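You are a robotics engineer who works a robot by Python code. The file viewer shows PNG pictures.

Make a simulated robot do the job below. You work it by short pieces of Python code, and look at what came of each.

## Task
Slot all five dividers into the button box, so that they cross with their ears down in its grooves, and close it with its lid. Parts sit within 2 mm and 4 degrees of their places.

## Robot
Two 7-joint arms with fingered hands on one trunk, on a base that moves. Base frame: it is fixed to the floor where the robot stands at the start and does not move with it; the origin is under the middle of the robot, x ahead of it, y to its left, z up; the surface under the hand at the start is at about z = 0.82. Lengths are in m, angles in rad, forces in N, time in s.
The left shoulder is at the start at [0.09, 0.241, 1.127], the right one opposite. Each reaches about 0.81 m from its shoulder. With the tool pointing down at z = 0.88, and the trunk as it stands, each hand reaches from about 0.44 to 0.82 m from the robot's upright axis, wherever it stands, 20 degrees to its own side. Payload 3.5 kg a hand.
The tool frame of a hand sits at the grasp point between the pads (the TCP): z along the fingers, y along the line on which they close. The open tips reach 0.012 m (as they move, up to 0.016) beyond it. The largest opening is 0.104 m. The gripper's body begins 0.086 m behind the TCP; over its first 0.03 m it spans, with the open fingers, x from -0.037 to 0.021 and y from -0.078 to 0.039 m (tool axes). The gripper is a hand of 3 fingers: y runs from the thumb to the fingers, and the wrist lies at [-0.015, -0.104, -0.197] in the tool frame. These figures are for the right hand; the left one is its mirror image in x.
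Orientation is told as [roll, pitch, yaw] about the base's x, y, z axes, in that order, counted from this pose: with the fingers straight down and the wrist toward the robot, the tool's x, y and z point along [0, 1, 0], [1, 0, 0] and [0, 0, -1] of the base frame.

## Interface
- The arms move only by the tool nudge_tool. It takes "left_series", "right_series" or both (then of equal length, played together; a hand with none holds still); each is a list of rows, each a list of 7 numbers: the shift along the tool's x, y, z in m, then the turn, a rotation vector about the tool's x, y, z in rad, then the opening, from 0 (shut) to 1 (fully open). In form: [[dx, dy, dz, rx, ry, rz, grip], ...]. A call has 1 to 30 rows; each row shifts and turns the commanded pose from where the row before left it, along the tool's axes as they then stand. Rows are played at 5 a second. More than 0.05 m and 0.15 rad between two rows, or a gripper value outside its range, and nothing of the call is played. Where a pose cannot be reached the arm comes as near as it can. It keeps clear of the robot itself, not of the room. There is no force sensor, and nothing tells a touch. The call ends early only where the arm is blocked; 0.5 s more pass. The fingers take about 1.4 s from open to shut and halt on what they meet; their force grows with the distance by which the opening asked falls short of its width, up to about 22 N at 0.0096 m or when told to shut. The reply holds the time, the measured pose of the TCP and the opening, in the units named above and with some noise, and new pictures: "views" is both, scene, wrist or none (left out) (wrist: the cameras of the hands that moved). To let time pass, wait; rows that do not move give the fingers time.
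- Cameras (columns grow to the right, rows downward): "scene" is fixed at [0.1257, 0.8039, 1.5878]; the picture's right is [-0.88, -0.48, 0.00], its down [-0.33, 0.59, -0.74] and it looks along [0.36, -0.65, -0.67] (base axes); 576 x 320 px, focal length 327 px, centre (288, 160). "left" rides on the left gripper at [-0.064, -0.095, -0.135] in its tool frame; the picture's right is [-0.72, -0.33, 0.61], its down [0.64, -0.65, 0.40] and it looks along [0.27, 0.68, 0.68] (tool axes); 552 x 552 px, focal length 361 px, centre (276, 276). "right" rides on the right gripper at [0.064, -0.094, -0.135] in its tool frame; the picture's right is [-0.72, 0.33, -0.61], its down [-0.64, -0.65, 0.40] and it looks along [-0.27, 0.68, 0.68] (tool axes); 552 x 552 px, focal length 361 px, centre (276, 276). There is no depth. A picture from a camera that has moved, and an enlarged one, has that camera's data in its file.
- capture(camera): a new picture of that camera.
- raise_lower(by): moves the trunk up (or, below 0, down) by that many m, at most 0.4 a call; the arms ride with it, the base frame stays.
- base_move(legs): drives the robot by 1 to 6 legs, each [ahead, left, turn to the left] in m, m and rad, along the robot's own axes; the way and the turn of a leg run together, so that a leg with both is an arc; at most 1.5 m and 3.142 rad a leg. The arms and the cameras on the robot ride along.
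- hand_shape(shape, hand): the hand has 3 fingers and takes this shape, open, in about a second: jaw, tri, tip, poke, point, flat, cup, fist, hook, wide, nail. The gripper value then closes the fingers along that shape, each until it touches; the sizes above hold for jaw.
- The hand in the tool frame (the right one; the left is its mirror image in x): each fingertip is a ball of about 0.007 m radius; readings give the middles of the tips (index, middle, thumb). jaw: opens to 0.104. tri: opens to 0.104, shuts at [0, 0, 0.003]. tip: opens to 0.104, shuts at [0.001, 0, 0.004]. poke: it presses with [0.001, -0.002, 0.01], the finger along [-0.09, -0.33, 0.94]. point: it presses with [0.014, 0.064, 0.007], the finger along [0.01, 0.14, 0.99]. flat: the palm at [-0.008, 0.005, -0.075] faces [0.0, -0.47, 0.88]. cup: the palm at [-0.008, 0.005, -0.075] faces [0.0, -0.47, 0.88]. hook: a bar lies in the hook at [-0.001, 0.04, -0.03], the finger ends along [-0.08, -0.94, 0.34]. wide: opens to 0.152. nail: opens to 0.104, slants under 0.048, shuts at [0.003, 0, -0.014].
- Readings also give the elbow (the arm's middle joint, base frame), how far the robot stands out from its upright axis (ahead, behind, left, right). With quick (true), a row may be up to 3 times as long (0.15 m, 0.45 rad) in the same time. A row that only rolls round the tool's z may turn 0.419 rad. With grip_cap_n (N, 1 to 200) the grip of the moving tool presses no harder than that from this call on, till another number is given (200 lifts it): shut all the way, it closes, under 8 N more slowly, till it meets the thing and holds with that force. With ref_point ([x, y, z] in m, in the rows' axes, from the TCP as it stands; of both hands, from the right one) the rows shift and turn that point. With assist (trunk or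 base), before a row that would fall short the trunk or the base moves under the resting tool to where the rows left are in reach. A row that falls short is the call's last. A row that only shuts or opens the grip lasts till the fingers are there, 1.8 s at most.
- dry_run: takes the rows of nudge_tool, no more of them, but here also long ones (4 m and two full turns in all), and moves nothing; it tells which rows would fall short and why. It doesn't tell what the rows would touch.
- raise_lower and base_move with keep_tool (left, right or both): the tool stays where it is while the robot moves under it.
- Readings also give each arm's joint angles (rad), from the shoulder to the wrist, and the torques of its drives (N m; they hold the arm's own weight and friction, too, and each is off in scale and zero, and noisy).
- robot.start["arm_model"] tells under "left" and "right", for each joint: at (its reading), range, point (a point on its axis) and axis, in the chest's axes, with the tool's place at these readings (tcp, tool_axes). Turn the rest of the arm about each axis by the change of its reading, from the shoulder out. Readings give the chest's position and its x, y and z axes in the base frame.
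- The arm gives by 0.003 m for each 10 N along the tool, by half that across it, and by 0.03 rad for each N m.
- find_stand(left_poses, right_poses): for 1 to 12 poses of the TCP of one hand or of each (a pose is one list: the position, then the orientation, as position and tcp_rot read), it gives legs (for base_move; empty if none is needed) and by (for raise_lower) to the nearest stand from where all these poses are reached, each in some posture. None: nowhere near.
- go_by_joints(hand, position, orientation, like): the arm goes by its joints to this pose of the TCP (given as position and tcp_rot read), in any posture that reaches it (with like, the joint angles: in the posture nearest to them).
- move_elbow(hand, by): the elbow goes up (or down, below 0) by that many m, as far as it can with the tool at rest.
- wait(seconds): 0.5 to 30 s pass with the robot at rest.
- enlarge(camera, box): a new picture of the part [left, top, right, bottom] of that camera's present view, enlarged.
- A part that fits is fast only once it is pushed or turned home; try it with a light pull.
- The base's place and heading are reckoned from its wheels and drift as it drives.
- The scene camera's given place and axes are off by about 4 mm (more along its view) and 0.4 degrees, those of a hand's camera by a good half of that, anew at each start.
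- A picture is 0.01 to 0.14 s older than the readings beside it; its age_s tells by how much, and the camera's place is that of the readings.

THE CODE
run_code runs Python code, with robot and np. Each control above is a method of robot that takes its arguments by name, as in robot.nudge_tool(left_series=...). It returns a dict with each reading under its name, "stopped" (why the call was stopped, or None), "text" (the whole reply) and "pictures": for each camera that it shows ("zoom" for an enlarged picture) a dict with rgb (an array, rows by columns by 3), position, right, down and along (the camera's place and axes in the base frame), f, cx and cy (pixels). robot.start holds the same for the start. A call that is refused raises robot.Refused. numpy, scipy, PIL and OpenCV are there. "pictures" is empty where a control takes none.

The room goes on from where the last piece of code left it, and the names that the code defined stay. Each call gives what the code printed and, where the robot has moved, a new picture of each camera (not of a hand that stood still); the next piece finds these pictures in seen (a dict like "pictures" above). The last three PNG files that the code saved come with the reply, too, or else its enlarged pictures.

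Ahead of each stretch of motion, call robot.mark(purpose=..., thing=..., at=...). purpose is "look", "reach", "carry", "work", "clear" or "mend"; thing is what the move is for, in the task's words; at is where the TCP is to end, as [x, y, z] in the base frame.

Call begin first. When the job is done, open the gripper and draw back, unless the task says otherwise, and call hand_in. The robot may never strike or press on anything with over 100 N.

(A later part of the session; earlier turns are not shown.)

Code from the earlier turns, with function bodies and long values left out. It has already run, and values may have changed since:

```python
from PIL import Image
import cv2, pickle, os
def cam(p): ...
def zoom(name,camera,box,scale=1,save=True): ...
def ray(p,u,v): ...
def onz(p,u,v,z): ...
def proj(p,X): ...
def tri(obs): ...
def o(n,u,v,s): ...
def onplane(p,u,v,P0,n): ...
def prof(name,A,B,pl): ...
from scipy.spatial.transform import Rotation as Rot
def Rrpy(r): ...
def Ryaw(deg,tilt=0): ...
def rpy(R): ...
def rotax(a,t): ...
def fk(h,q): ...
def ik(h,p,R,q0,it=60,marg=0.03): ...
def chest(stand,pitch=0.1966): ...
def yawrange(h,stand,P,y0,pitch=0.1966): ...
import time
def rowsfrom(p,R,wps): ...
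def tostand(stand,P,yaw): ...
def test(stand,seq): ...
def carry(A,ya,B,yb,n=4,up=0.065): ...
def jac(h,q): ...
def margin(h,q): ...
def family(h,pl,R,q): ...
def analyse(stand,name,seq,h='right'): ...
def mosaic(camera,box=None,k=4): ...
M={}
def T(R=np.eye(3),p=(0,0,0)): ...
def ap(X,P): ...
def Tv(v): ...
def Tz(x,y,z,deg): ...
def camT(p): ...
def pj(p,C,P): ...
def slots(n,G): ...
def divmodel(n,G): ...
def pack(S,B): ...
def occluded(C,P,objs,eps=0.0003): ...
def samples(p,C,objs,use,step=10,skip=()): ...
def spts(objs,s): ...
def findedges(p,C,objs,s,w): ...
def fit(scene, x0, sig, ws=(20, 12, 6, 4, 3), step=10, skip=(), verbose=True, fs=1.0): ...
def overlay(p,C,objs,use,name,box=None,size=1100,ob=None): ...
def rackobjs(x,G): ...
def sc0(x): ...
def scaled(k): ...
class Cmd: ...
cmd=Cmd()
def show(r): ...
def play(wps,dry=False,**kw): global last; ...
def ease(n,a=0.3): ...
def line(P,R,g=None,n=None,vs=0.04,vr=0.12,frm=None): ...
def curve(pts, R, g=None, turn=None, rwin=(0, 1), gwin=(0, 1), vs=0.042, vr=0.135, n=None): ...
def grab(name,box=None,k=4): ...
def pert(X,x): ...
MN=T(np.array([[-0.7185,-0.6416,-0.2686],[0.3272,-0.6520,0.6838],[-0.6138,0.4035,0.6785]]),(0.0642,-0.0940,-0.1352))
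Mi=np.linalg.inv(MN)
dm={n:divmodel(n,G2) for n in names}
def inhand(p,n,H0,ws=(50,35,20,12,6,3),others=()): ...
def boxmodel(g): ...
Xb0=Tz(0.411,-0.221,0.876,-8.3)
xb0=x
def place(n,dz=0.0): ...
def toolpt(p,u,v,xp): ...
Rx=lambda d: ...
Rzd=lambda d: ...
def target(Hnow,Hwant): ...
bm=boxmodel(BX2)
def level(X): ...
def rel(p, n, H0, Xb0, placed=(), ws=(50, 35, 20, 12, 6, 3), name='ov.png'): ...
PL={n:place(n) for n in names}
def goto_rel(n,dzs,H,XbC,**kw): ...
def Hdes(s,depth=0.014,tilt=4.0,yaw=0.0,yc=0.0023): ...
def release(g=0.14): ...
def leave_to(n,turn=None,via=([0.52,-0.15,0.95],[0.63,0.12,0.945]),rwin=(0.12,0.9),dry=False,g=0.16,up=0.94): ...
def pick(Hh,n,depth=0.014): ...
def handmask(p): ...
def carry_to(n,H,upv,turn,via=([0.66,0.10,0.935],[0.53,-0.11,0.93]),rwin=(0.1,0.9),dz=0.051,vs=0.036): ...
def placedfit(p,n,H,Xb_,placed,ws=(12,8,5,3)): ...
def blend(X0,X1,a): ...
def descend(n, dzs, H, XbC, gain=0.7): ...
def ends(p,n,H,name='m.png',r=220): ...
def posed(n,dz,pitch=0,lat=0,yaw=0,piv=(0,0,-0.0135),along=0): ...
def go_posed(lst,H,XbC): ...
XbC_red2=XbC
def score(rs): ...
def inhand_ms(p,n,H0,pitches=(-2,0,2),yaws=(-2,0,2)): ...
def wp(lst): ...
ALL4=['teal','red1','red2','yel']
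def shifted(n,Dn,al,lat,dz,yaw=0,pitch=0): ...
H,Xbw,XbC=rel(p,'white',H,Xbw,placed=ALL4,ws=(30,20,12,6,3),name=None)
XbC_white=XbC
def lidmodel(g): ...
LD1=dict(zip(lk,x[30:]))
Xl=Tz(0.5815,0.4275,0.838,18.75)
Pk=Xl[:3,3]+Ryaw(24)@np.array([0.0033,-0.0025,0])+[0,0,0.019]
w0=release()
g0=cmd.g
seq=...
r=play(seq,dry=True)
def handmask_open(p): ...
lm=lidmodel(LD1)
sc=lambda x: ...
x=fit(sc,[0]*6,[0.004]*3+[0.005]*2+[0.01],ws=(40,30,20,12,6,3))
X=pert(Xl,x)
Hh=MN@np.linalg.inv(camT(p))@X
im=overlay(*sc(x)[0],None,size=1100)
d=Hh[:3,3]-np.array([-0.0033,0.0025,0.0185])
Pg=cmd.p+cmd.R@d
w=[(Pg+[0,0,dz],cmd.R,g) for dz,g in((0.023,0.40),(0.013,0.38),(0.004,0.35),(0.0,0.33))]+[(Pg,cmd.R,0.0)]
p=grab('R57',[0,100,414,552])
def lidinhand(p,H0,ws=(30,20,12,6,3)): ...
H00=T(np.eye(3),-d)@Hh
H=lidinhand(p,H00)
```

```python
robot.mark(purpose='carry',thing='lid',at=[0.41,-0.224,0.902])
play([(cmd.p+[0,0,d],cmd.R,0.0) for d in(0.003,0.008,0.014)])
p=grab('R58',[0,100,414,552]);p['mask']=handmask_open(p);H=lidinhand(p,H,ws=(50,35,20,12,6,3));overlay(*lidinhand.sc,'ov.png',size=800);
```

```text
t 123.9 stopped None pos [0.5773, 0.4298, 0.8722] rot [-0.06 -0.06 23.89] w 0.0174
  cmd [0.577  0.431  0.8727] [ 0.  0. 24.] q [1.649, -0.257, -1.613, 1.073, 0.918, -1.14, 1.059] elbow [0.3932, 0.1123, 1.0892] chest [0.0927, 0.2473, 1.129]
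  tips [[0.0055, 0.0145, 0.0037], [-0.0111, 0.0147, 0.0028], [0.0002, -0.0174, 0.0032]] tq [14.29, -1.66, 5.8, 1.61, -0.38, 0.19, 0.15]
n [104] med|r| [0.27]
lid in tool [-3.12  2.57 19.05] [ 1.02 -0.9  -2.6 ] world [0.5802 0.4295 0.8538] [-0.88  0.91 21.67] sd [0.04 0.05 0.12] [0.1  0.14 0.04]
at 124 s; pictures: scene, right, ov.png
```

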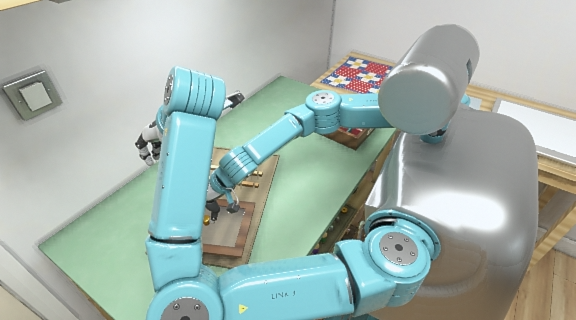

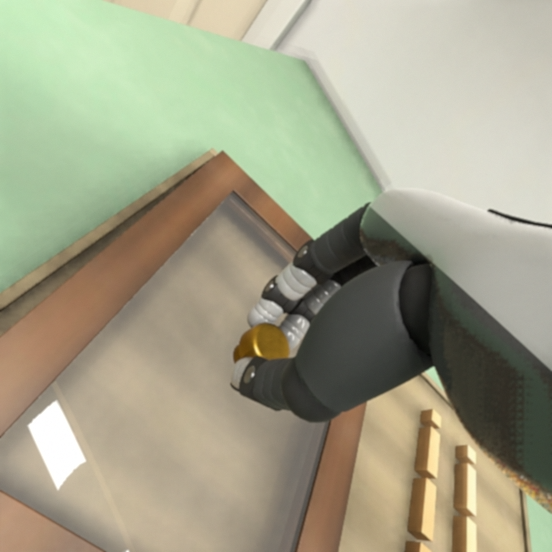

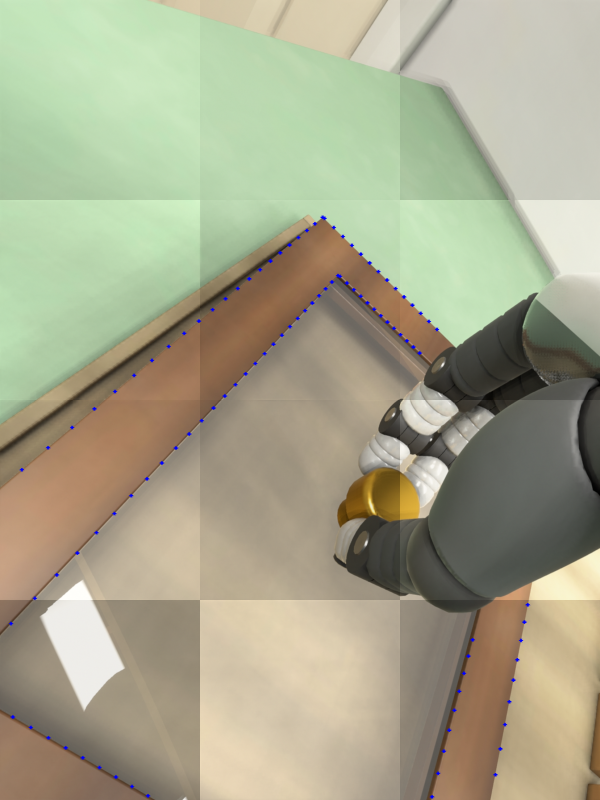

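```python
print(XbC_white[:3,3],XbC_red2[:3,3])
XbC=level(blend(XbC_white,XbC_red2,0.6))
def lidplace(dz=0.0): return Tz(0,0,LD1['tf']+dz,90)
Tt=XbC@lidplace(0.020)@np.linalg.inv(H);P=Tt[:3,3];print(P,np.degrees(rpy(Tt[:3,:3])))
w=curve([cmd.p+[0,0,0.025],cmd.p+[0,0,0.062],[0.59,0.2,0.94],[0.53,-0.12,0.94],P+[0,0,0.02],P],Tt[:3,:3],rwin=(0.1,0.88),vs=0.034)
print(np.array([[*x[0],*np.degrees(rpy(x[1]))] for x in w]))
r=play(w,dry=True)
if 'every row' in r['text']:
    play(w)
    p=grab('R59');p['mask']=handmask_open(p);H=lidinhand(p,H,ws=(50,35,20,12,6,3));overlay(*lidinhand.sc,'ov.png',size=1200)
    zoom('k','scene',[300,84,408,152],2.4)
```

```text
[ 0.41   -0.2216  0.8727] [ 0.4092 -0.2212  0.8738]
[ 0.4065 -0.224   0.9201] [ 0.8184 -1.034  84.5011]
[[ 0.577   0.431   0.8805  0.      0.     24.    ]
 [ 0.577   0.431   0.8962  0.      0.     24.    ]
 [ 0.577   0.4299  0.9196  0.      0.     24.    ]
 [ 0.5786  0.4019  0.9307  0.002  -0.0025 24.1476]
 [ 0.5804  0.3701  0.9347  0.046  -0.0581 27.3983]
 [ 0.5822  0.3382  0.9366  0.0899 -0.1136 30.6491]
 [ 0.5839  0.3062  0.9375  0.1339 -0.1692 33.8997]
 [ 0.5846  0.2742  0.9382  0.1779 -0.2247 37.1504]
 [ 0.5841  0.2421  0.9387  0.2218 -0.2803 40.4009]
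 [ 0.5825  0.2101  0.9391  0.2658 -0.3358 43.6515]
 [ 0.5799  0.1782  0.9394  0.3098 -0.3914 46.902 ]
 [ 0.5765  0.1463  0.9397  0.3537 -0.4469 50.1524]
 [ 0.5723  0.1145  0.9398  0.3977 -0.5025 53.4029]
 [ 0.5675  0.0828  0.94    0.4417 -0.558  56.6532]
 [ 0.5621  0.0513  0.94    0.4856 -0.6136 59.9036]
 [ 0.556   0.0198  0.94    0.5296 -0.6691 63.1539]
 [ 0.5488 -0.0114  0.94    0.5736 -0.7247 66.4041]
 [ 0.5403 -0.0423  0.94    0.6175 -0.7802 69.6543]
 [ 0.5302 -0.0727  0.94    0.6615 -0.8358 72.9045]
 [ 0.5179 -0.1023  0.94    0.7055 -0.8913 76.1546]
 [ 0.5028 -0.1306  0.94    0.7495 -0.9469 79.4047]
 [ 0.4839 -0.1565  0.94    0.7934 -1.0024 82.6547]
 [ 0.4606 -0.1784  0.94    0.8184 -1.034  84.5011]
 [ 0.4371 -0.1982  0.9383  0.8184 -1.034  84.5011]
 [ 0.4194 -0.2132  0.9342  0.8184 -1.034  84.5011]
 [ 0.4088 -0.2221  0.9271  0.8184 -1.034  84.5011]
 [ 0.4065 -0.224   0.9201  0.8184 -1.034  84.5011]]
27 rows: every row is in reach
t 129.8 stopped None pos [0.4048, -0.2245, 0.9194] rot [ 1.03 -0.86 84.45] w 0.0159
  cmd [ 0.4065 -0.224   0.9201] [ 0.82 -1.03 84.5 ] q [1.384, 1.587, -1.22, 1.552, 2.239, -1.52, -1.532] elbow [0.1354, -0.2961, 1.1266] chest [0.0924, 0.2484, 1.1276]
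  tips [[0.0055, 0.0145, 0.0037], [-0.0104, 0.0143, 0.0037], [0.0005, -0.0163, 0.0023]] tq [7.42, 5.01, 6.6, 1.38, 0.54, -0.4, 0.35]
n [102] med|r| [0.57]
lid in tool [-2.49  2.48 20.04] [ 0.79  0.42 -1.84] world [ 0.408  -0.2213  0.8998] [ 1.64 -0.07 81.6 ] sd [0.05 0.05 0.18] [0.15 0.19 0.05]
at 130 s; pictures: scene, right, ov.png, k.png
```

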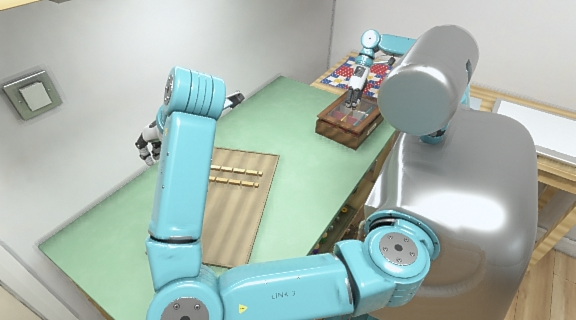

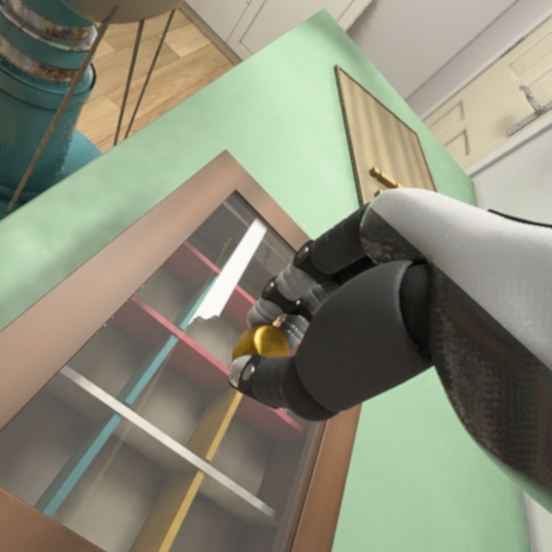

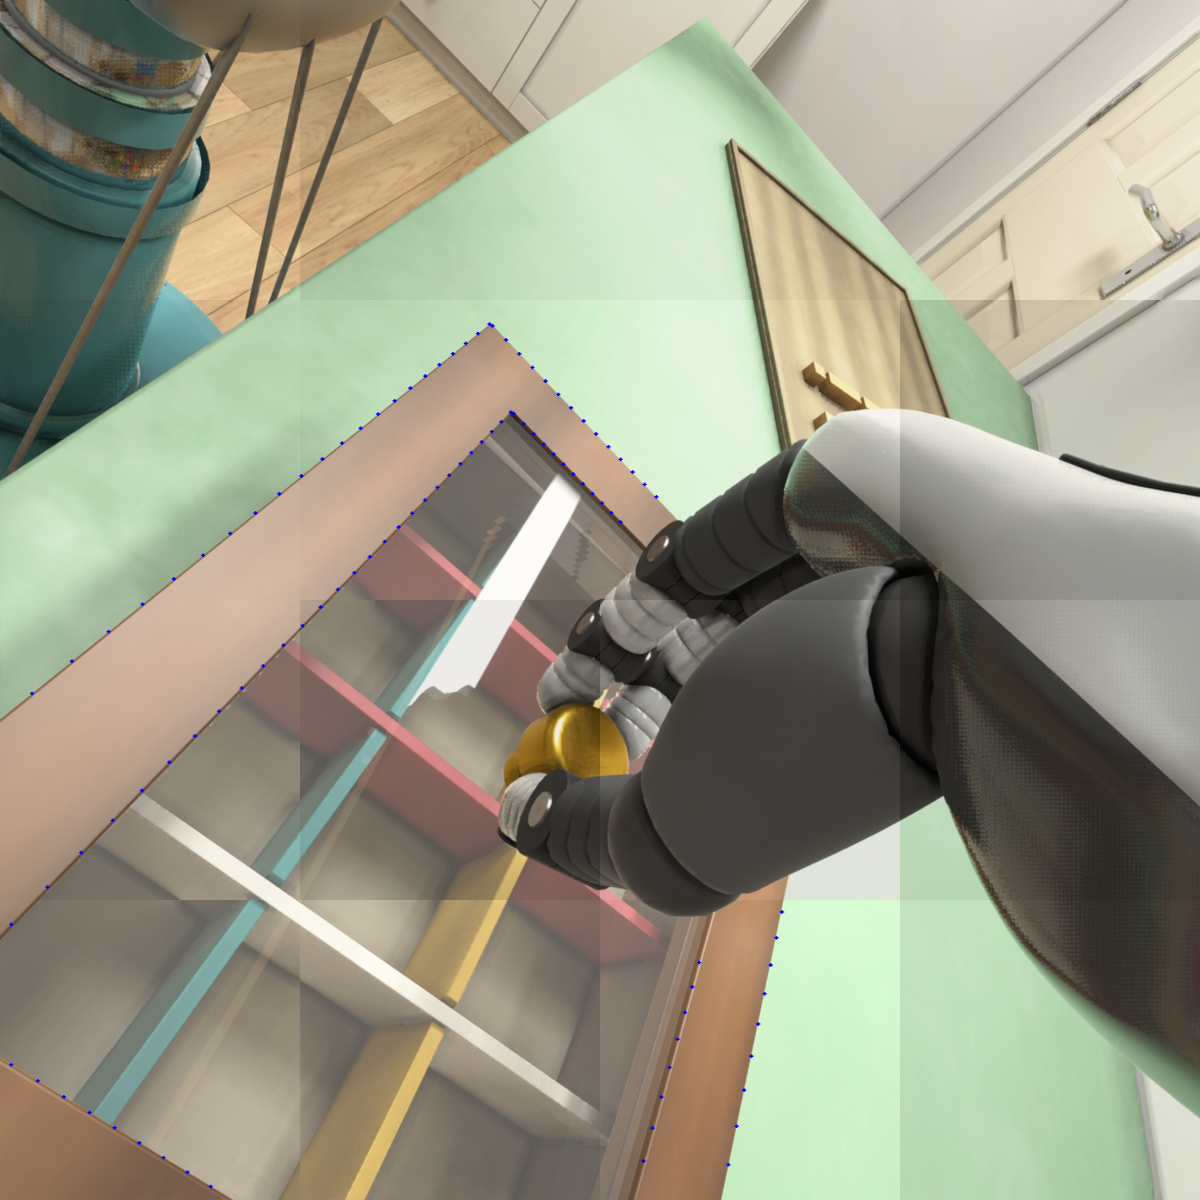

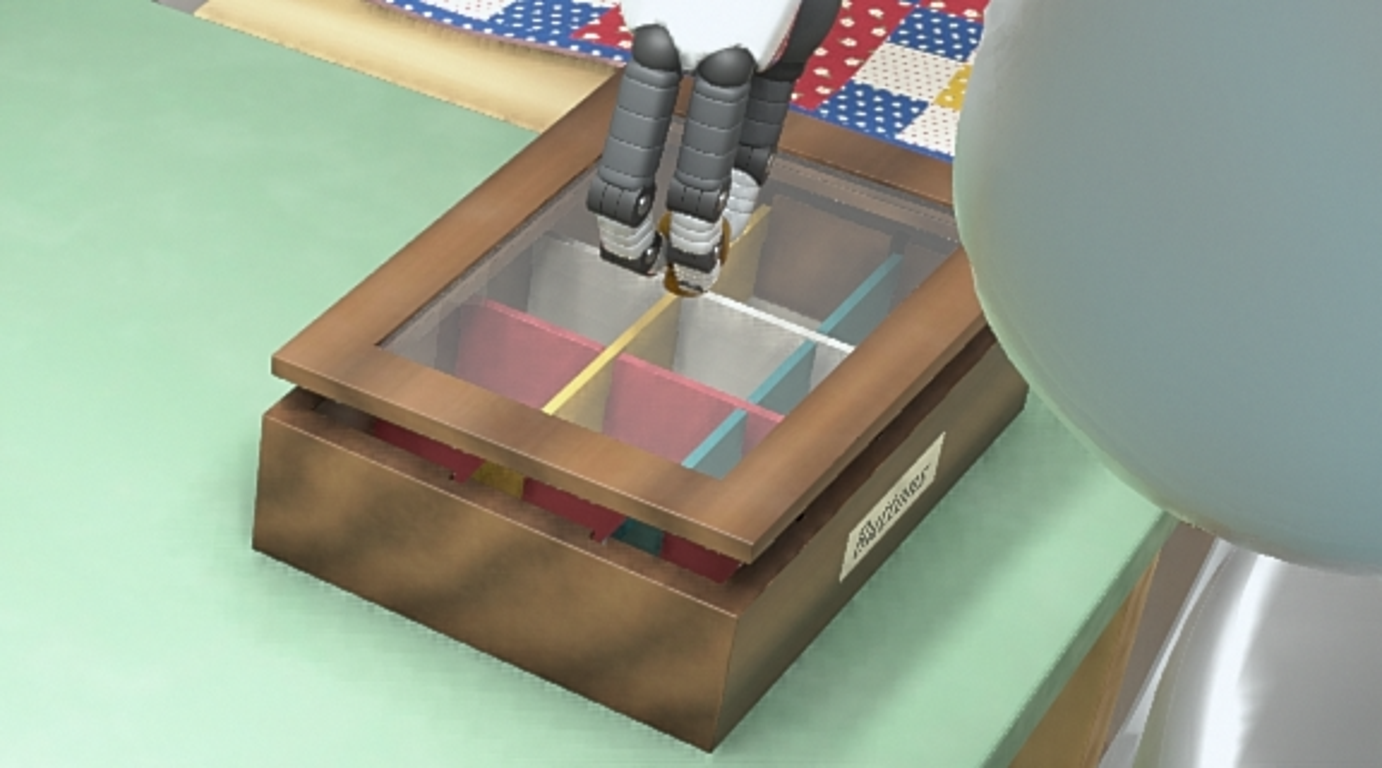

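```python
ALL5=ALL4+['white'];PL['white']=place('white')@Tv(np.array([-0.0003,0.0002,0.0001,0,0,0]))
Xbs=pert(Xb0,xb0)
def scenemask(z):
    m=np.zeros(z['rgb'].shape[:2],np.uint8);k=z['f']/327.4
    f=lambda P:np.round((np.array(P,float)-[288,160])*k+[z['cx'],z['cy']]).astype(np.int32)
    cv2.fillPoly(m,[f([(379,70),(377,98),(381,112),(392,122),(420,130),(420,70)])],1)
    cv2.fillPoly(m,[f([(343,70),(342,104),(350,111),(358,111),(363,100),(367,70)])],1);return m>0
def lidrel(p,z,H0,ws=(25,16,10,6,3),ks=0.004,verbose=True):
    C=camT(p);Tl=C@Mi;D0=np.linalg.inv(Xbw)@Tl@H0
    def sc(x):
        Xb_=pert(Xbw,x[6:12]);D=np.linalg.inv(pert(Xbw,x[6:12]))@pert(Tl@H0,x[:6]);l=lidmodel({k:v*(1+x[18]) for k,v in LD1.items()});Xs=pert(Xbs,x[12:18])
        l['B'][:,0,2]=-0.013
        return [(p,C,[(l,Xb_@D),(bm,Xb_)]+[(dm[k],Xb_@PL[k]) for k in ALL5],[0,2,3,4,5,6]),(z,camT(z),[(lidmodel({k:v*(1+x[18]) for k,v in LD1.items()}),Xs@D),(bmo,Xs)],[0,1])]
    x=fit(sc,[0]*19,[0.002]*3+[0.02]*3+[0.002]*3+[0.004,0.004,0.006]+[0.002]*3+[0.003]*3+[ks],ws=ws,step=6,skip=('slot','sb','ear','tip','end'))
    Xb_=pert(Xbw,x[6:12]);W=pert(Tl@H0,x[:6]);H=np.linalg.inv(Tl)@W;E=np.linalg.inv(lidplace())@np.linalg.inv(Xb_)@W
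    lidrel.sc=sc(x);lidrel.x=x
    print('scale',round(x[18],4),'box',Xb_[:3,3],Rot.from_matrix(Xb_[:3,:3]).as_euler('xyz',degrees=True).round(2),'lid in tool',(H[:3,3]*1000).round(2),np.degrees(Rot.from_matrix(H[:3,:3]@H00[:3,:3].T).as_rotvec()).round(2))
    print('  err vs seat mm',(E[:3,3]*1000).round(2),'deg',np.degrees(Rot.from_matrix(E[:3,:3]).as_rotvec()).round(2),'lip centre',((ap(E,[0,0,-0.0125])+[0,0,0.0125])*1000).round(2),'sd',(fit.sd[[0,1,2,6,7,8,18]]*1000).round(2))
    return H,Xb_,T(cmd.R,cmd.p)@np.linalg.inv(Tl)@Xb_
bmo=dict(bm);keep=[i for i,t in enumerate(bm['tag']) if t in('out','foot','corner')]
for k in('P0','P1','n1','n2'): bmo[k]=bm[k][keep]
bmo['tag']=[bm['tag'][i] for i in keep]
def scenezoom():
    z=zoom('sz','scene',[300,90,396,153],save=False);z['mask']=scenemask(z);return z
z=scenezoom()
H1,Xbw1,XbC1=lidrel(p,z,H)
overlay(*lidrel.sc[0],'ov.png',box=[0,550,1500,2208],size=1300);overlay(*lidrel.sc[1],'ov2.png',size=1400);
```

```text
n [542, 369] med|r| [0.48, 0.34]
scale -0.0049 box [ 0.4096 -0.2212  0.8752] [-0.03 -0.02 -7.49] lid in tool [-2.15  1.93 18.86] [ 1.08  0.73 -1.82]
  err vs seat mm [-0.91  1.94 18.09] deg [ 1.95  0.19 -0.93] lip centre [-0.94  2.37 18.1 ] sd [0.1  0.11 0.2  0.04 0.05 0.11 1.19]
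at 130 s; pictures: ov.png, ov2.png
```

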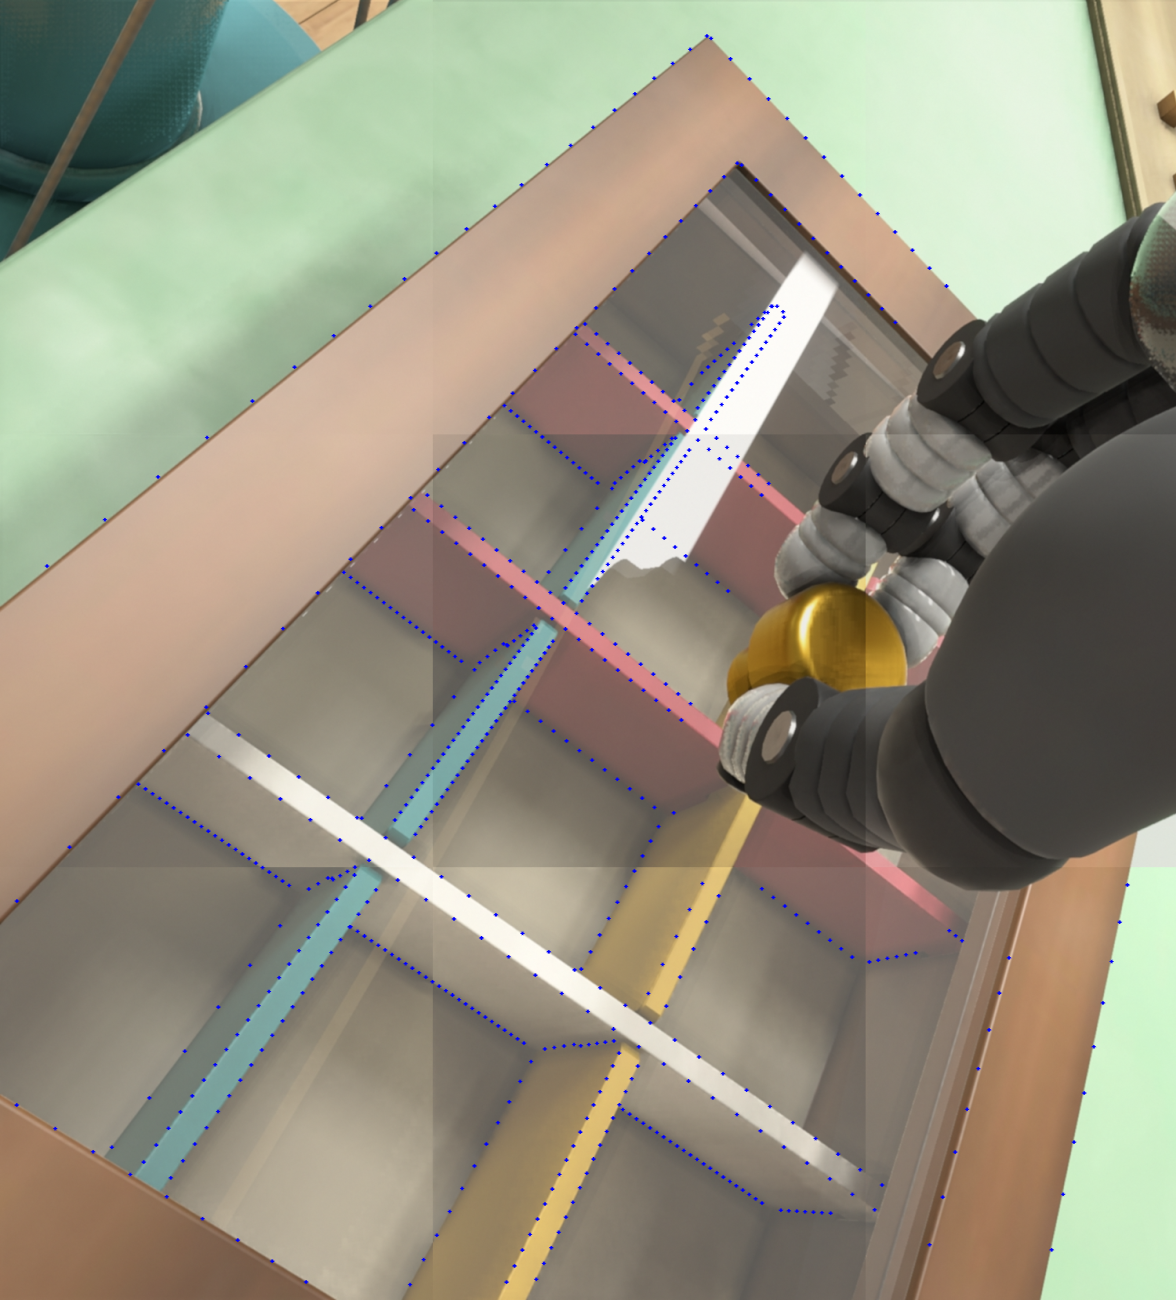

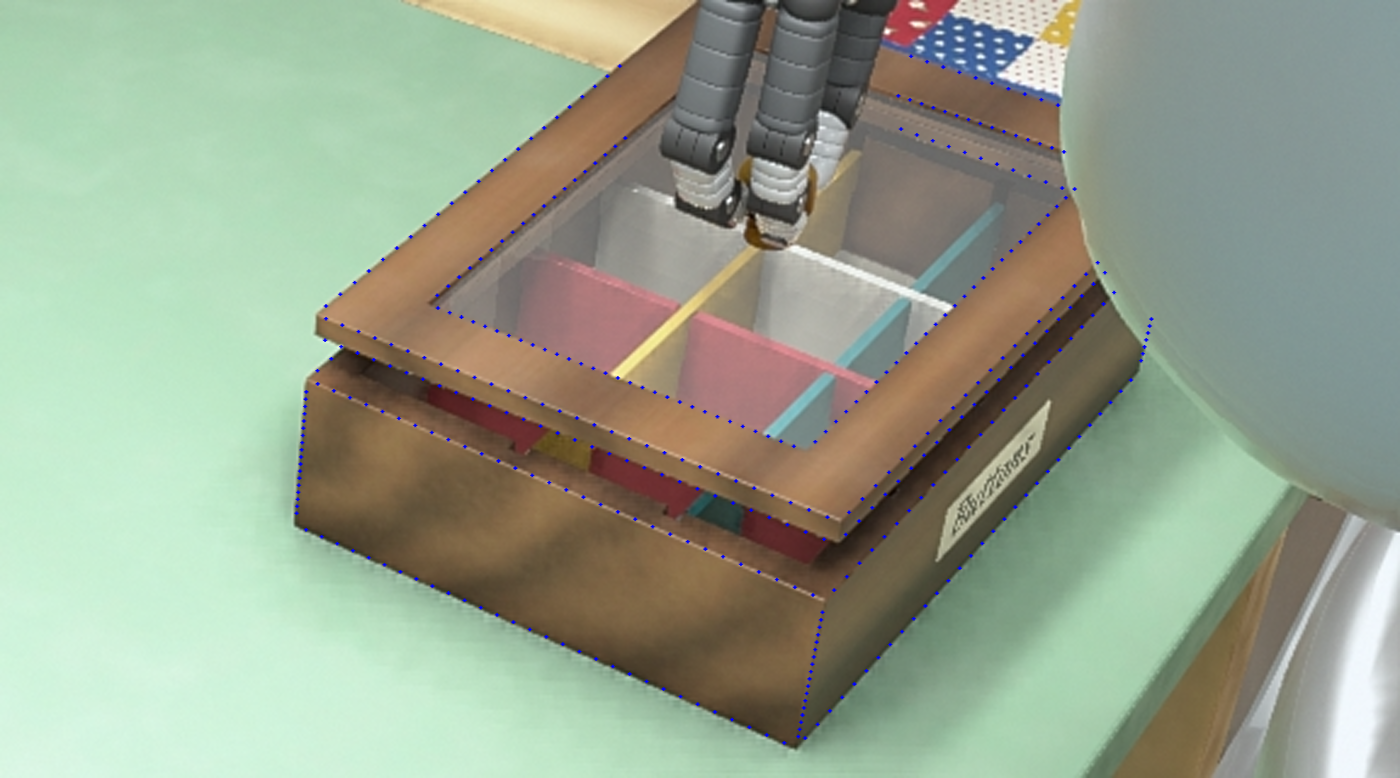

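```python
LD1={k:v*(1-0.005) for k,v in LD1.items()};lm=lidmodel(LD1)
H,Xbw,XbC=lidrel(p,z,H1,ws=(8,5,3),ks=0.001)
def lidgo(dzs,gain=0.85,**kw):
    now=np.linalg.inv(XbC)@T(cmd.R,cmd.p)@H;dz0=now[2,3]-lidplace()[2,3];w=[]
    for i,dz in enumerate(dzs):
        same=T(np.eye(3),(0,0,dz-dz0))@now
        Tt=XbC@blend(same,lidplace(dz),gain*(0.6 if i==0 and len(dzs)>2 else 1))@np.linalg.inv(H);w.append((Tt[:3,3],Tt[:3,:3],cmd.g))
    return play(w,**kw)
lidgo([0.0168,0.014,0.0105,0.0078],0.9)
p=grab('R60',[0,100,414,552]);p['mask']=handmask_open(p);z=scenezoom()
H,Xbw,XbC=lidrel(p,z,H,ks=0.001)
overlay(*lidrel.sc[0],'ov.png',box=[0,150,1500,2000],size=900);overlay(*lidrel.sc[1],'ov2.png',size=1200);
```

```text
n [541, 369] med|r| [0.49, 0.33]
scale -0.0002 box [ 0.4096 -0.2212  0.8752] [-0.02 -0.02 -7.49] lid in tool [-2.13  1.9  18.8 ] [ 1.09  0.74 -1.82]
  err vs seat mm [-0.93  1.96 18.19] deg [ 1.96  0.21 -0.93] lip centre [-0.98  2.39 18.19] sd [0.07 0.09 0.17 0.04 0.05 0.11 0.78]
t 130.9 stopped None pos [0.4068, -0.2228, 0.9106] rot [-0.86 -1.26 85.26] w 0.0165
  cmd [ 0.4078 -0.2234  0.9096] [-0.95 -1.15 85.37] q [1.363, 1.597, -1.236, 1.566, 2.251, -1.47, -1.585] elbow [0.1304, -0.2996, 1.1278] chest [0.0925, 0.2484, 1.1276]
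  tips [[0.0055, 0.0145, 0.0037], [-0.0104, 0.0143, 0.0037], [-0.0004, -0.0155, 0.0026]] tq [6.71, 5.52, 6.22, 1.26, 0.64, -0.33, 0.18]
n [571, 368] med|r| [0.48, 0.39]
scale -0.0002 box [ 0.4092 -0.2216  0.8756] [-0.1  -0.06 -7.52] lid in tool [-2.52  1.86 18.83] [ 1.55  0.72 -3.67]
  err vs seat mm [ 0.79 -0.78  8.3 ] deg [-0.01  0.26  1.72] lip centre [ 0.74 -0.78  8.3 ] sd [0.07 0.09 0.17 0.04 0.05 0.1  0.77]
at 131 s; pictures: scene, right, ov.png, ov2.png
```

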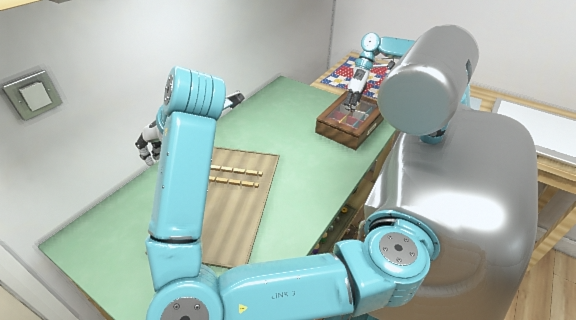

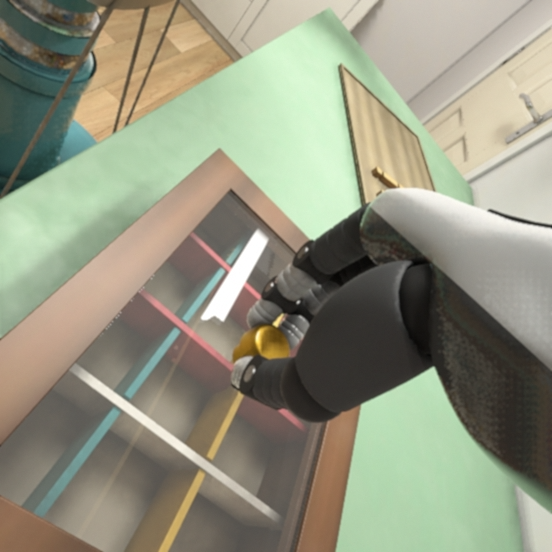

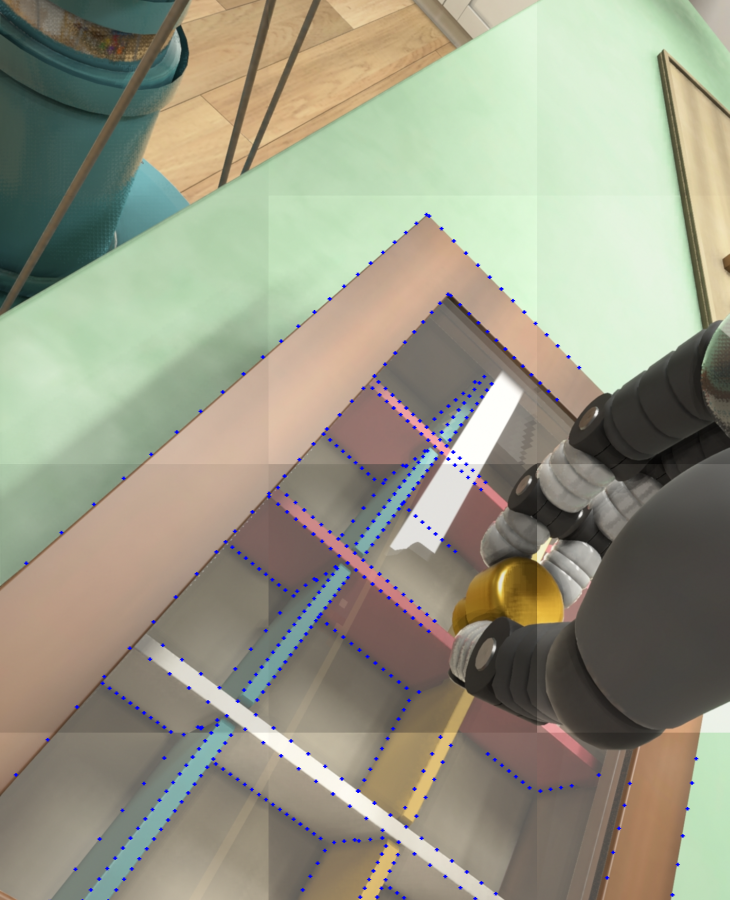

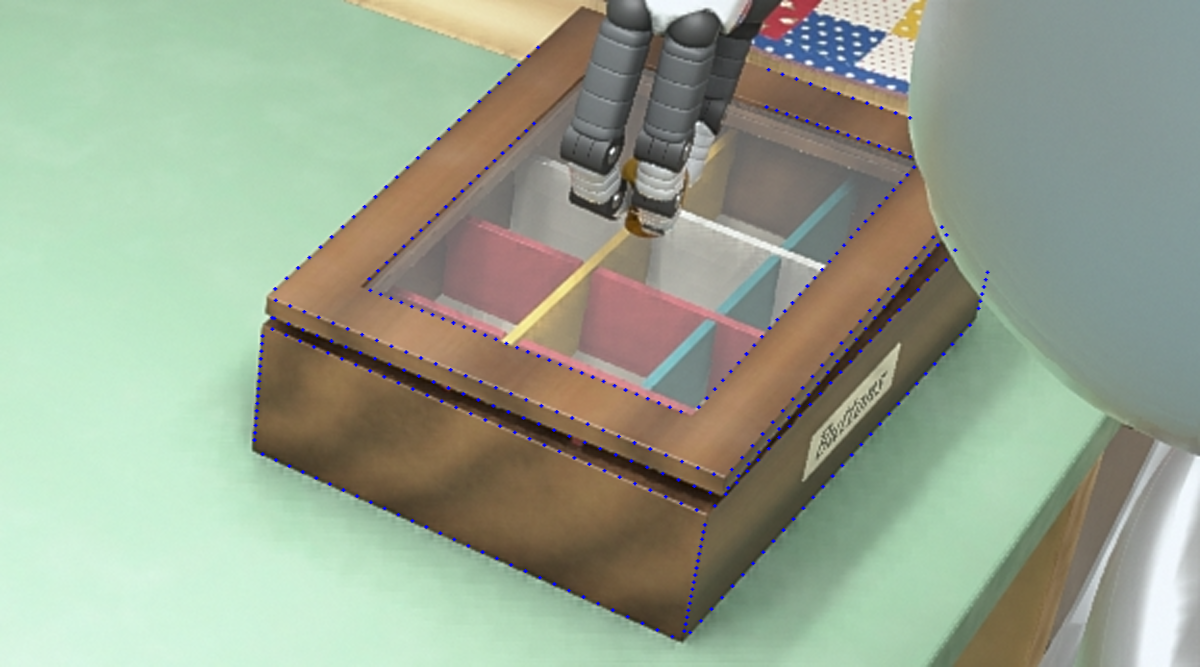

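```python
time.sleep(1.5)
p=grab('R61',[0,100,414,552]);p['mask']=handmask_open(p);z=scenezoom()
H,Xbw,XbC=lidrel(p,z,H,ks=0.001)
Image.fromarray(np.hstack([M['R60']['rgb'][100:600,650:1150],p['rgb'][100:600,650:1150]])).save('m.png')
```

```text
n [568, 369] med|r| [0.48, 0.38]
scale -0.0001 box [ 0.4092 -0.2216  0.8756] [-0.12 -0.04 -7.52] lid in tool [-2.52  1.87 18.82] [ 1.57  0.74 -3.67]
  err vs seat mm [ 0.78 -0.78  8.32] deg [-0.    0.26  1.73] lip centre [ 0.73 -0.78  8.32] sd [0.07 0.09 0.17 0.04 0.05 0.1  0.77]
at 131 s; pictures: m.png
```

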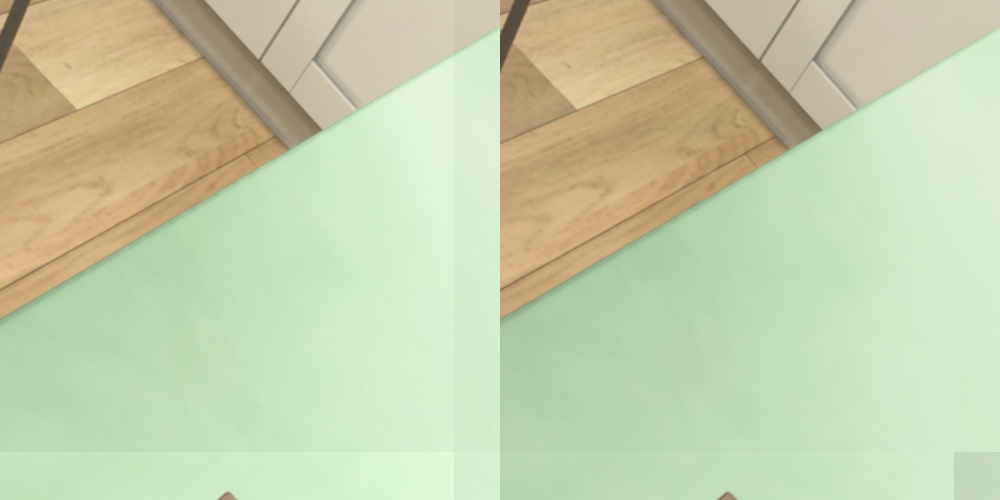

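```python
def lidgo(dzs,gt=0.7,gr=1.0,**kw):
    now=np.linalg.inv(XbC)@T(cmd.R,cmd.p)@H;dz0=now[2,3]-lidplace()[2,3];w=[]
    for i,dz in enumerate(dzs):
        same=T(np.eye(3),(0,0,dz-dz0))@now;f=(0.55 if i==0 and len(dzs)>2 else 1)
        D=blend(same,lidplace(dz),gr*f);D[:3,3]=blend(same,lidplace(dz),gt*f)[:3,3]
        Tt=XbC@D@np.linalg.inv(H);w.append((Tt[:3,3],Tt[:3,:3],cmd.g))
    return play(w,**kw)
lidgo([0.0078,0.007,0.0063],0.65,0.95)
p=grab('R62',[0,100,414,552]);p['mask']=handmask_open(p);z=scenezoom()
H,Xbw,XbC=lidrel(p,z,H,ks=0.001)
overlay(*lidrel.sc[1],'ov2.png',size=1200);
```

```text
t 131.6 stopped None pos [0.4066, -0.2252, 0.9084] rot [-0.86 -1.26 83.82] w 0.0165
  cmd [ 0.4072 -0.2239  0.9076] [-0.97 -1.4  83.73] q [1.358, 1.607, -1.241, 1.574, 2.257, -1.447, -1.573] elbow [0.1311, -0.2948, 1.1247] chest [0.0924, 0.2483, 1.1276]
  tips [[0.0055, 0.0145, 0.0037], [-0.0104, 0.0143, 0.0037], [-0.0004, -0.0155, 0.0026]] tq [6.64, 6.69, 6.3, 0.96, 0.6, -0.24, 0.21]
n [536, 365] med|r| [0.51, 0.37]
scale -0.0002 box [ 0.4087 -0.221   0.8765] [-0.07 -0.05 -7.53] lid in tool [-2.52  1.85 18.8 ] [ 1.59  0.88 -3.84]
  err vs seat mm [-0.3  -0.09  6.55] deg [0.22 0.31 0.39] lip centre [-0.37 -0.04  6.55] sd [0.07 0.09 0.17 0.04 0.04 0.1  0.78]
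at 132 s; pictures: scene, ov2.png
```

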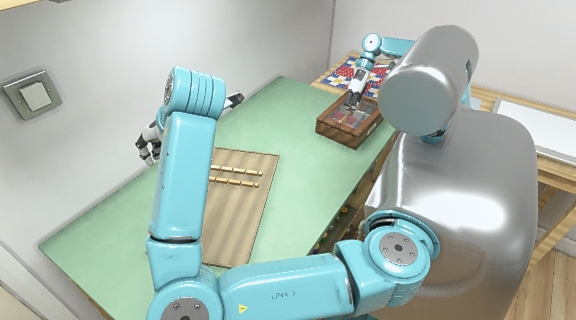

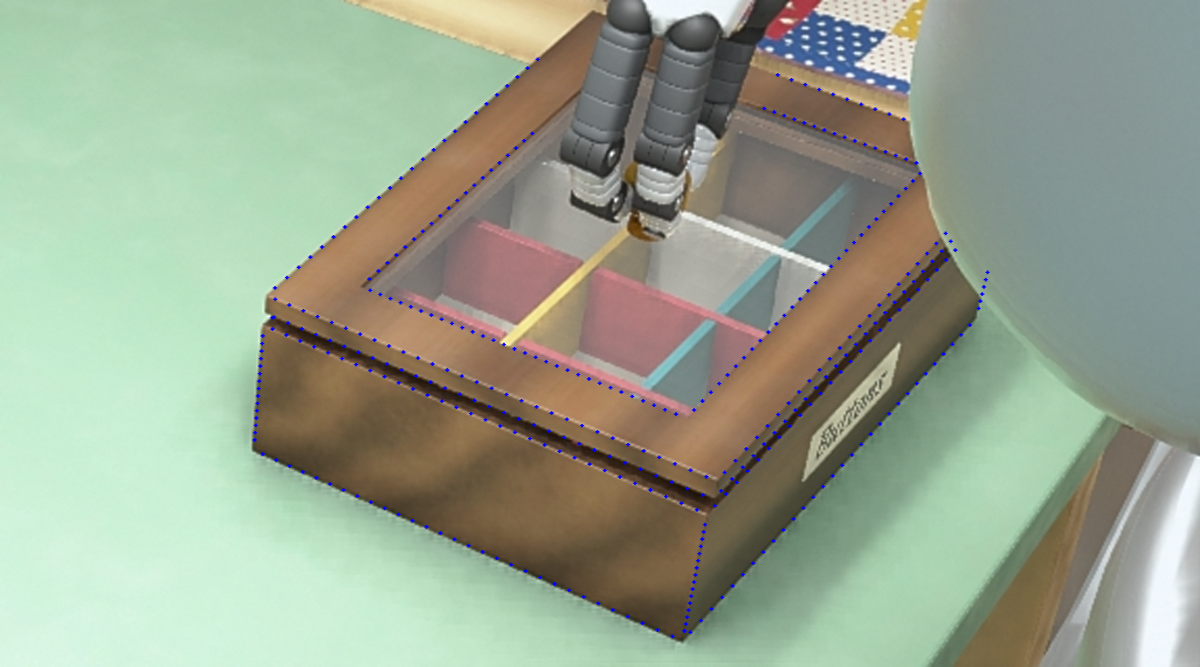

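```python
lidgo([0.0058,0.0042,0.002],0.6,1.0)
p=grab('R63',[0,100,414,552]);p['mask']=handmask_open(p);z=scenezoom()
H,Xbw,XbC=lidrel(p,z,H,ks=0.001)
overlay(*lidrel.sc[1],'ov2.png',size=1200);
```

```text
t 132.5 stopped None pos [0.4043, -0.2238, 0.9033] rot [-1.15 -1.6  83.37] w 0.0165
  cmd [ 0.4071 -0.2237  0.903 ] [-1.19 -1.7  83.35] q [1.346, 1.616, -1.251, 1.576, 2.267, -1.422, -1.588] elbow [0.1265, -0.2954, 1.1271] chest [0.0925, 0.2484, 1.1276]
  tips [[0.0055, 0.0145, 0.0037], [-0.011, 0.0149, 0.0035], [-0.0004, -0.0155, 0.0026]] tq [6.57, 7.15, 6.0, 0.87, 0.51, -0.3, 0.17]
n [490, 364] med|r| [0.51, 0.29]
scale -0.0001 box [ 0.4096 -0.221   0.8756] [-0.03 -0.05 -7.51] lid in tool [-2.49  1.93 18.89] [ 1.71  1.05 -3.89]
  err vs seat mm [-0.57  0.23  1.41] deg [-0.01  0.12 -0.06] lip centre [-0.59  0.23  1.41] sd [0.07 0.08 0.17 0.04 0.04 0.1  0.76]
at 133 s; pictures: scene, right, ov2.png
```

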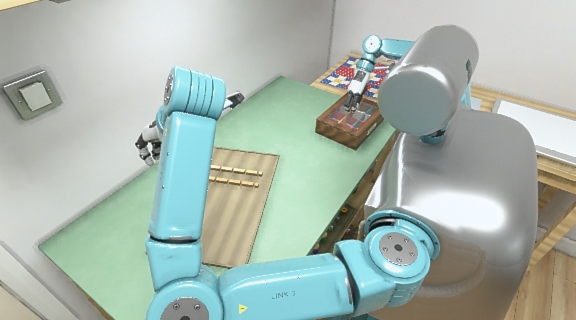

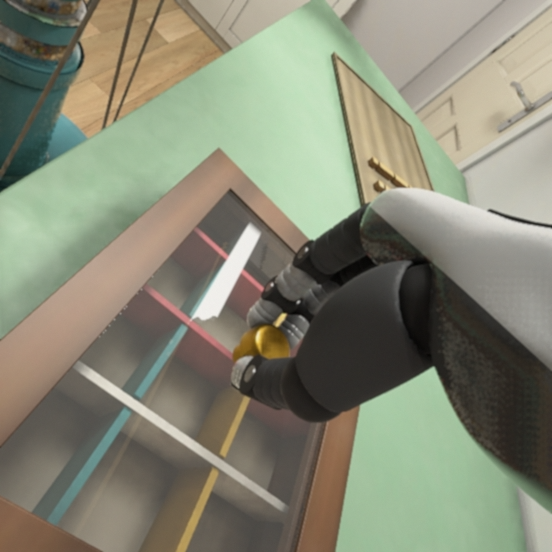

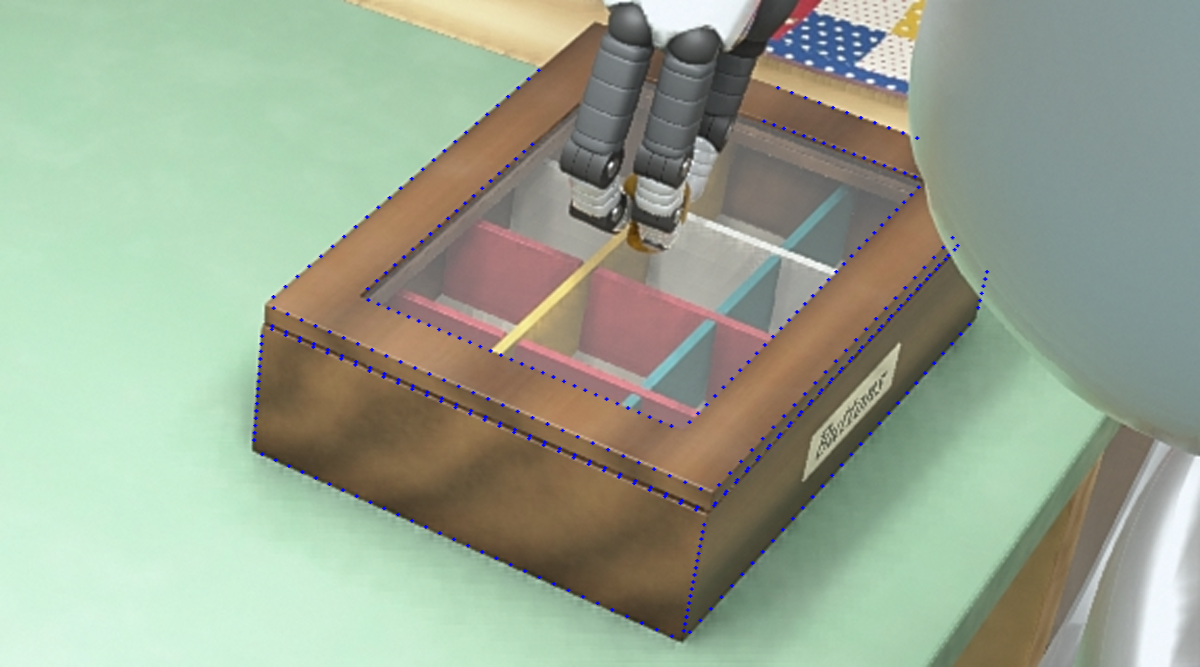

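```python
robot.mark(purpose='work',thing='lid',at=[0.407,-0.2237,0.897])
Pseat=cmd.p-[0,0,0.0014]
lidgo([0.0,-0.0025,-0.005],0.4,0.5)
p=grab('R64',[0,100,414,552]);p['mask']=handmask_open(p);z=scenezoom()
H,Xbw,XbC=lidrel(p,z,H,ks=0.001)
Image.fromarray(z['rgb']).resize((1296,720),Image.BICUBIC).save('m.png')
```

```text
t 133.5 stopped None pos [0.4052, -0.2236, 0.9017] rot [-1.38 -1.78 83.25] w 0.0169
  cmd [ 0.4072 -0.2235  0.8966] [-1.18 -1.76 83.38] q [1.339, 1.614, -1.255, 1.574, 2.269, -1.414, -1.597] elbow [0.1265, -0.2954, 1.1271] chest [0.0919, 0.2488, 1.1277]
  tips [[0.0055, 0.0145, 0.0037], [-0.0106, 0.0145, 0.0039], [-0.0008, -0.0161, 0.0013]] tq [4.95, 4.88, 3.82, 1.31, -0.05, -0.17, 0.15]
n [491, 340] med|r| [0.48, 0.35]
scale -0.0004 box [ 0.4108 -0.2207  0.8763] [-0.04 -0.06 -7.48] lid in tool [-2.46  1.77 17.9 ] [ 1.59  1.09 -3.98]
  err vs seat mm [-0.66  0.25  0.16] deg [-0.17 -0.08 -0.07] lip centre [-0.65  0.22  0.16] sd [0.07 0.09 0.17 0.04 0.04 0.09 0.77]
at 134 s; pictures: scene, m.png
```

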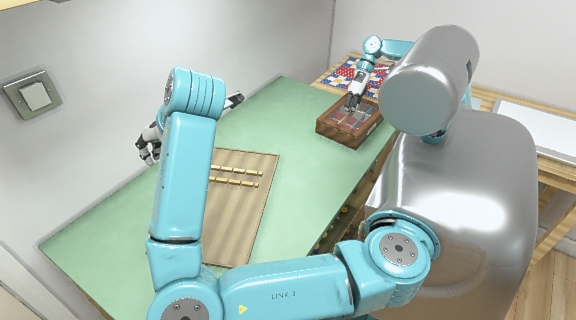

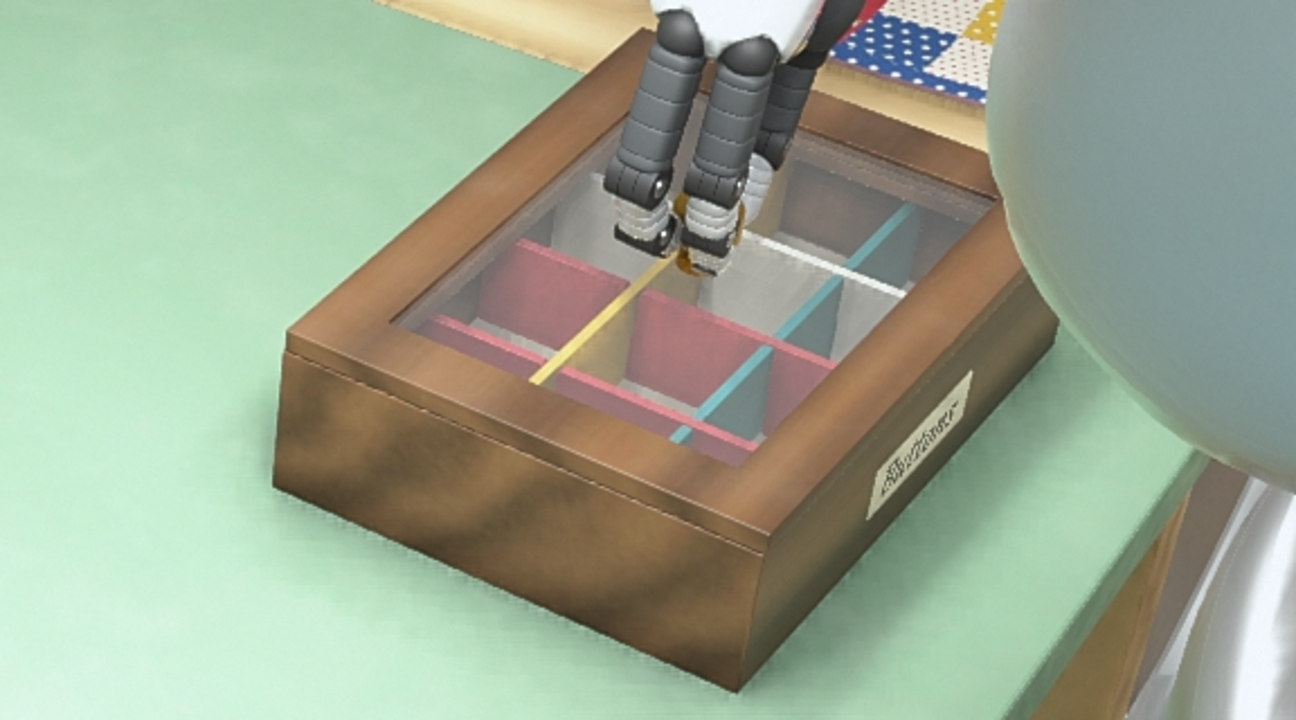

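```python
Pr=cmd.p+[0,0,0.0042];Rr=cmd.R.copy()
Pend=Pr+[0.02,0.03,0.10]
robot.mark(purpose='clear',thing='lid',at=[float(v) for v in Pend])
w0=[(Pr,Rr,0.0),(Pr,Rr,0.42)]
sv=(cmd.p.copy(),cmd.g);cmd.p,cmd.g=Pr,0.42
w=curve([Pr+[0,0,0.03],Pr+[0,0,0.07],Pend],Ryaw(72),g=1.0,rwin=(0.3,1.0),gwin=(0.1,0.95),vs=0.026)
cmd.p,cmd.g=sv
r=play(w0+w,dry=True)
if 'every row' in r['text']:
    play(w0+w)
    z=zoom('k','scene',[300,88,396,152],2.4)
    p=grab('R65');Image.fromarray(p['rgb']).resize((1100,1100)).save('m.png')
```

```text
8 rows: every row is in reach
t 136.6 stopped None pos [0.4268, -0.1941, 1.0014] rot [ 0.17  0.06 71.73] w 0.0974
  cmd [ 0.4272 -0.1935  1.0008] [ 0.  0. 72.] q [1.473, 1.578, -1.031, 1.67, 2.182, -1.531, -1.098] elbow [0.1356, -0.2978, 1.1347] chest [0.0923, 0.2484, 1.1276]
  tips [[0.0049, 0.0554, 0.0046], [-0.0124, 0.0582, 0.0041], [-0.0006, -0.0576, 0.0016]] tq [6.8, 4.04, 5.86, 1.17, 0.44, -0.07, 0.16]
at 137 s; pictures: scene, right, k.png, m.png
```

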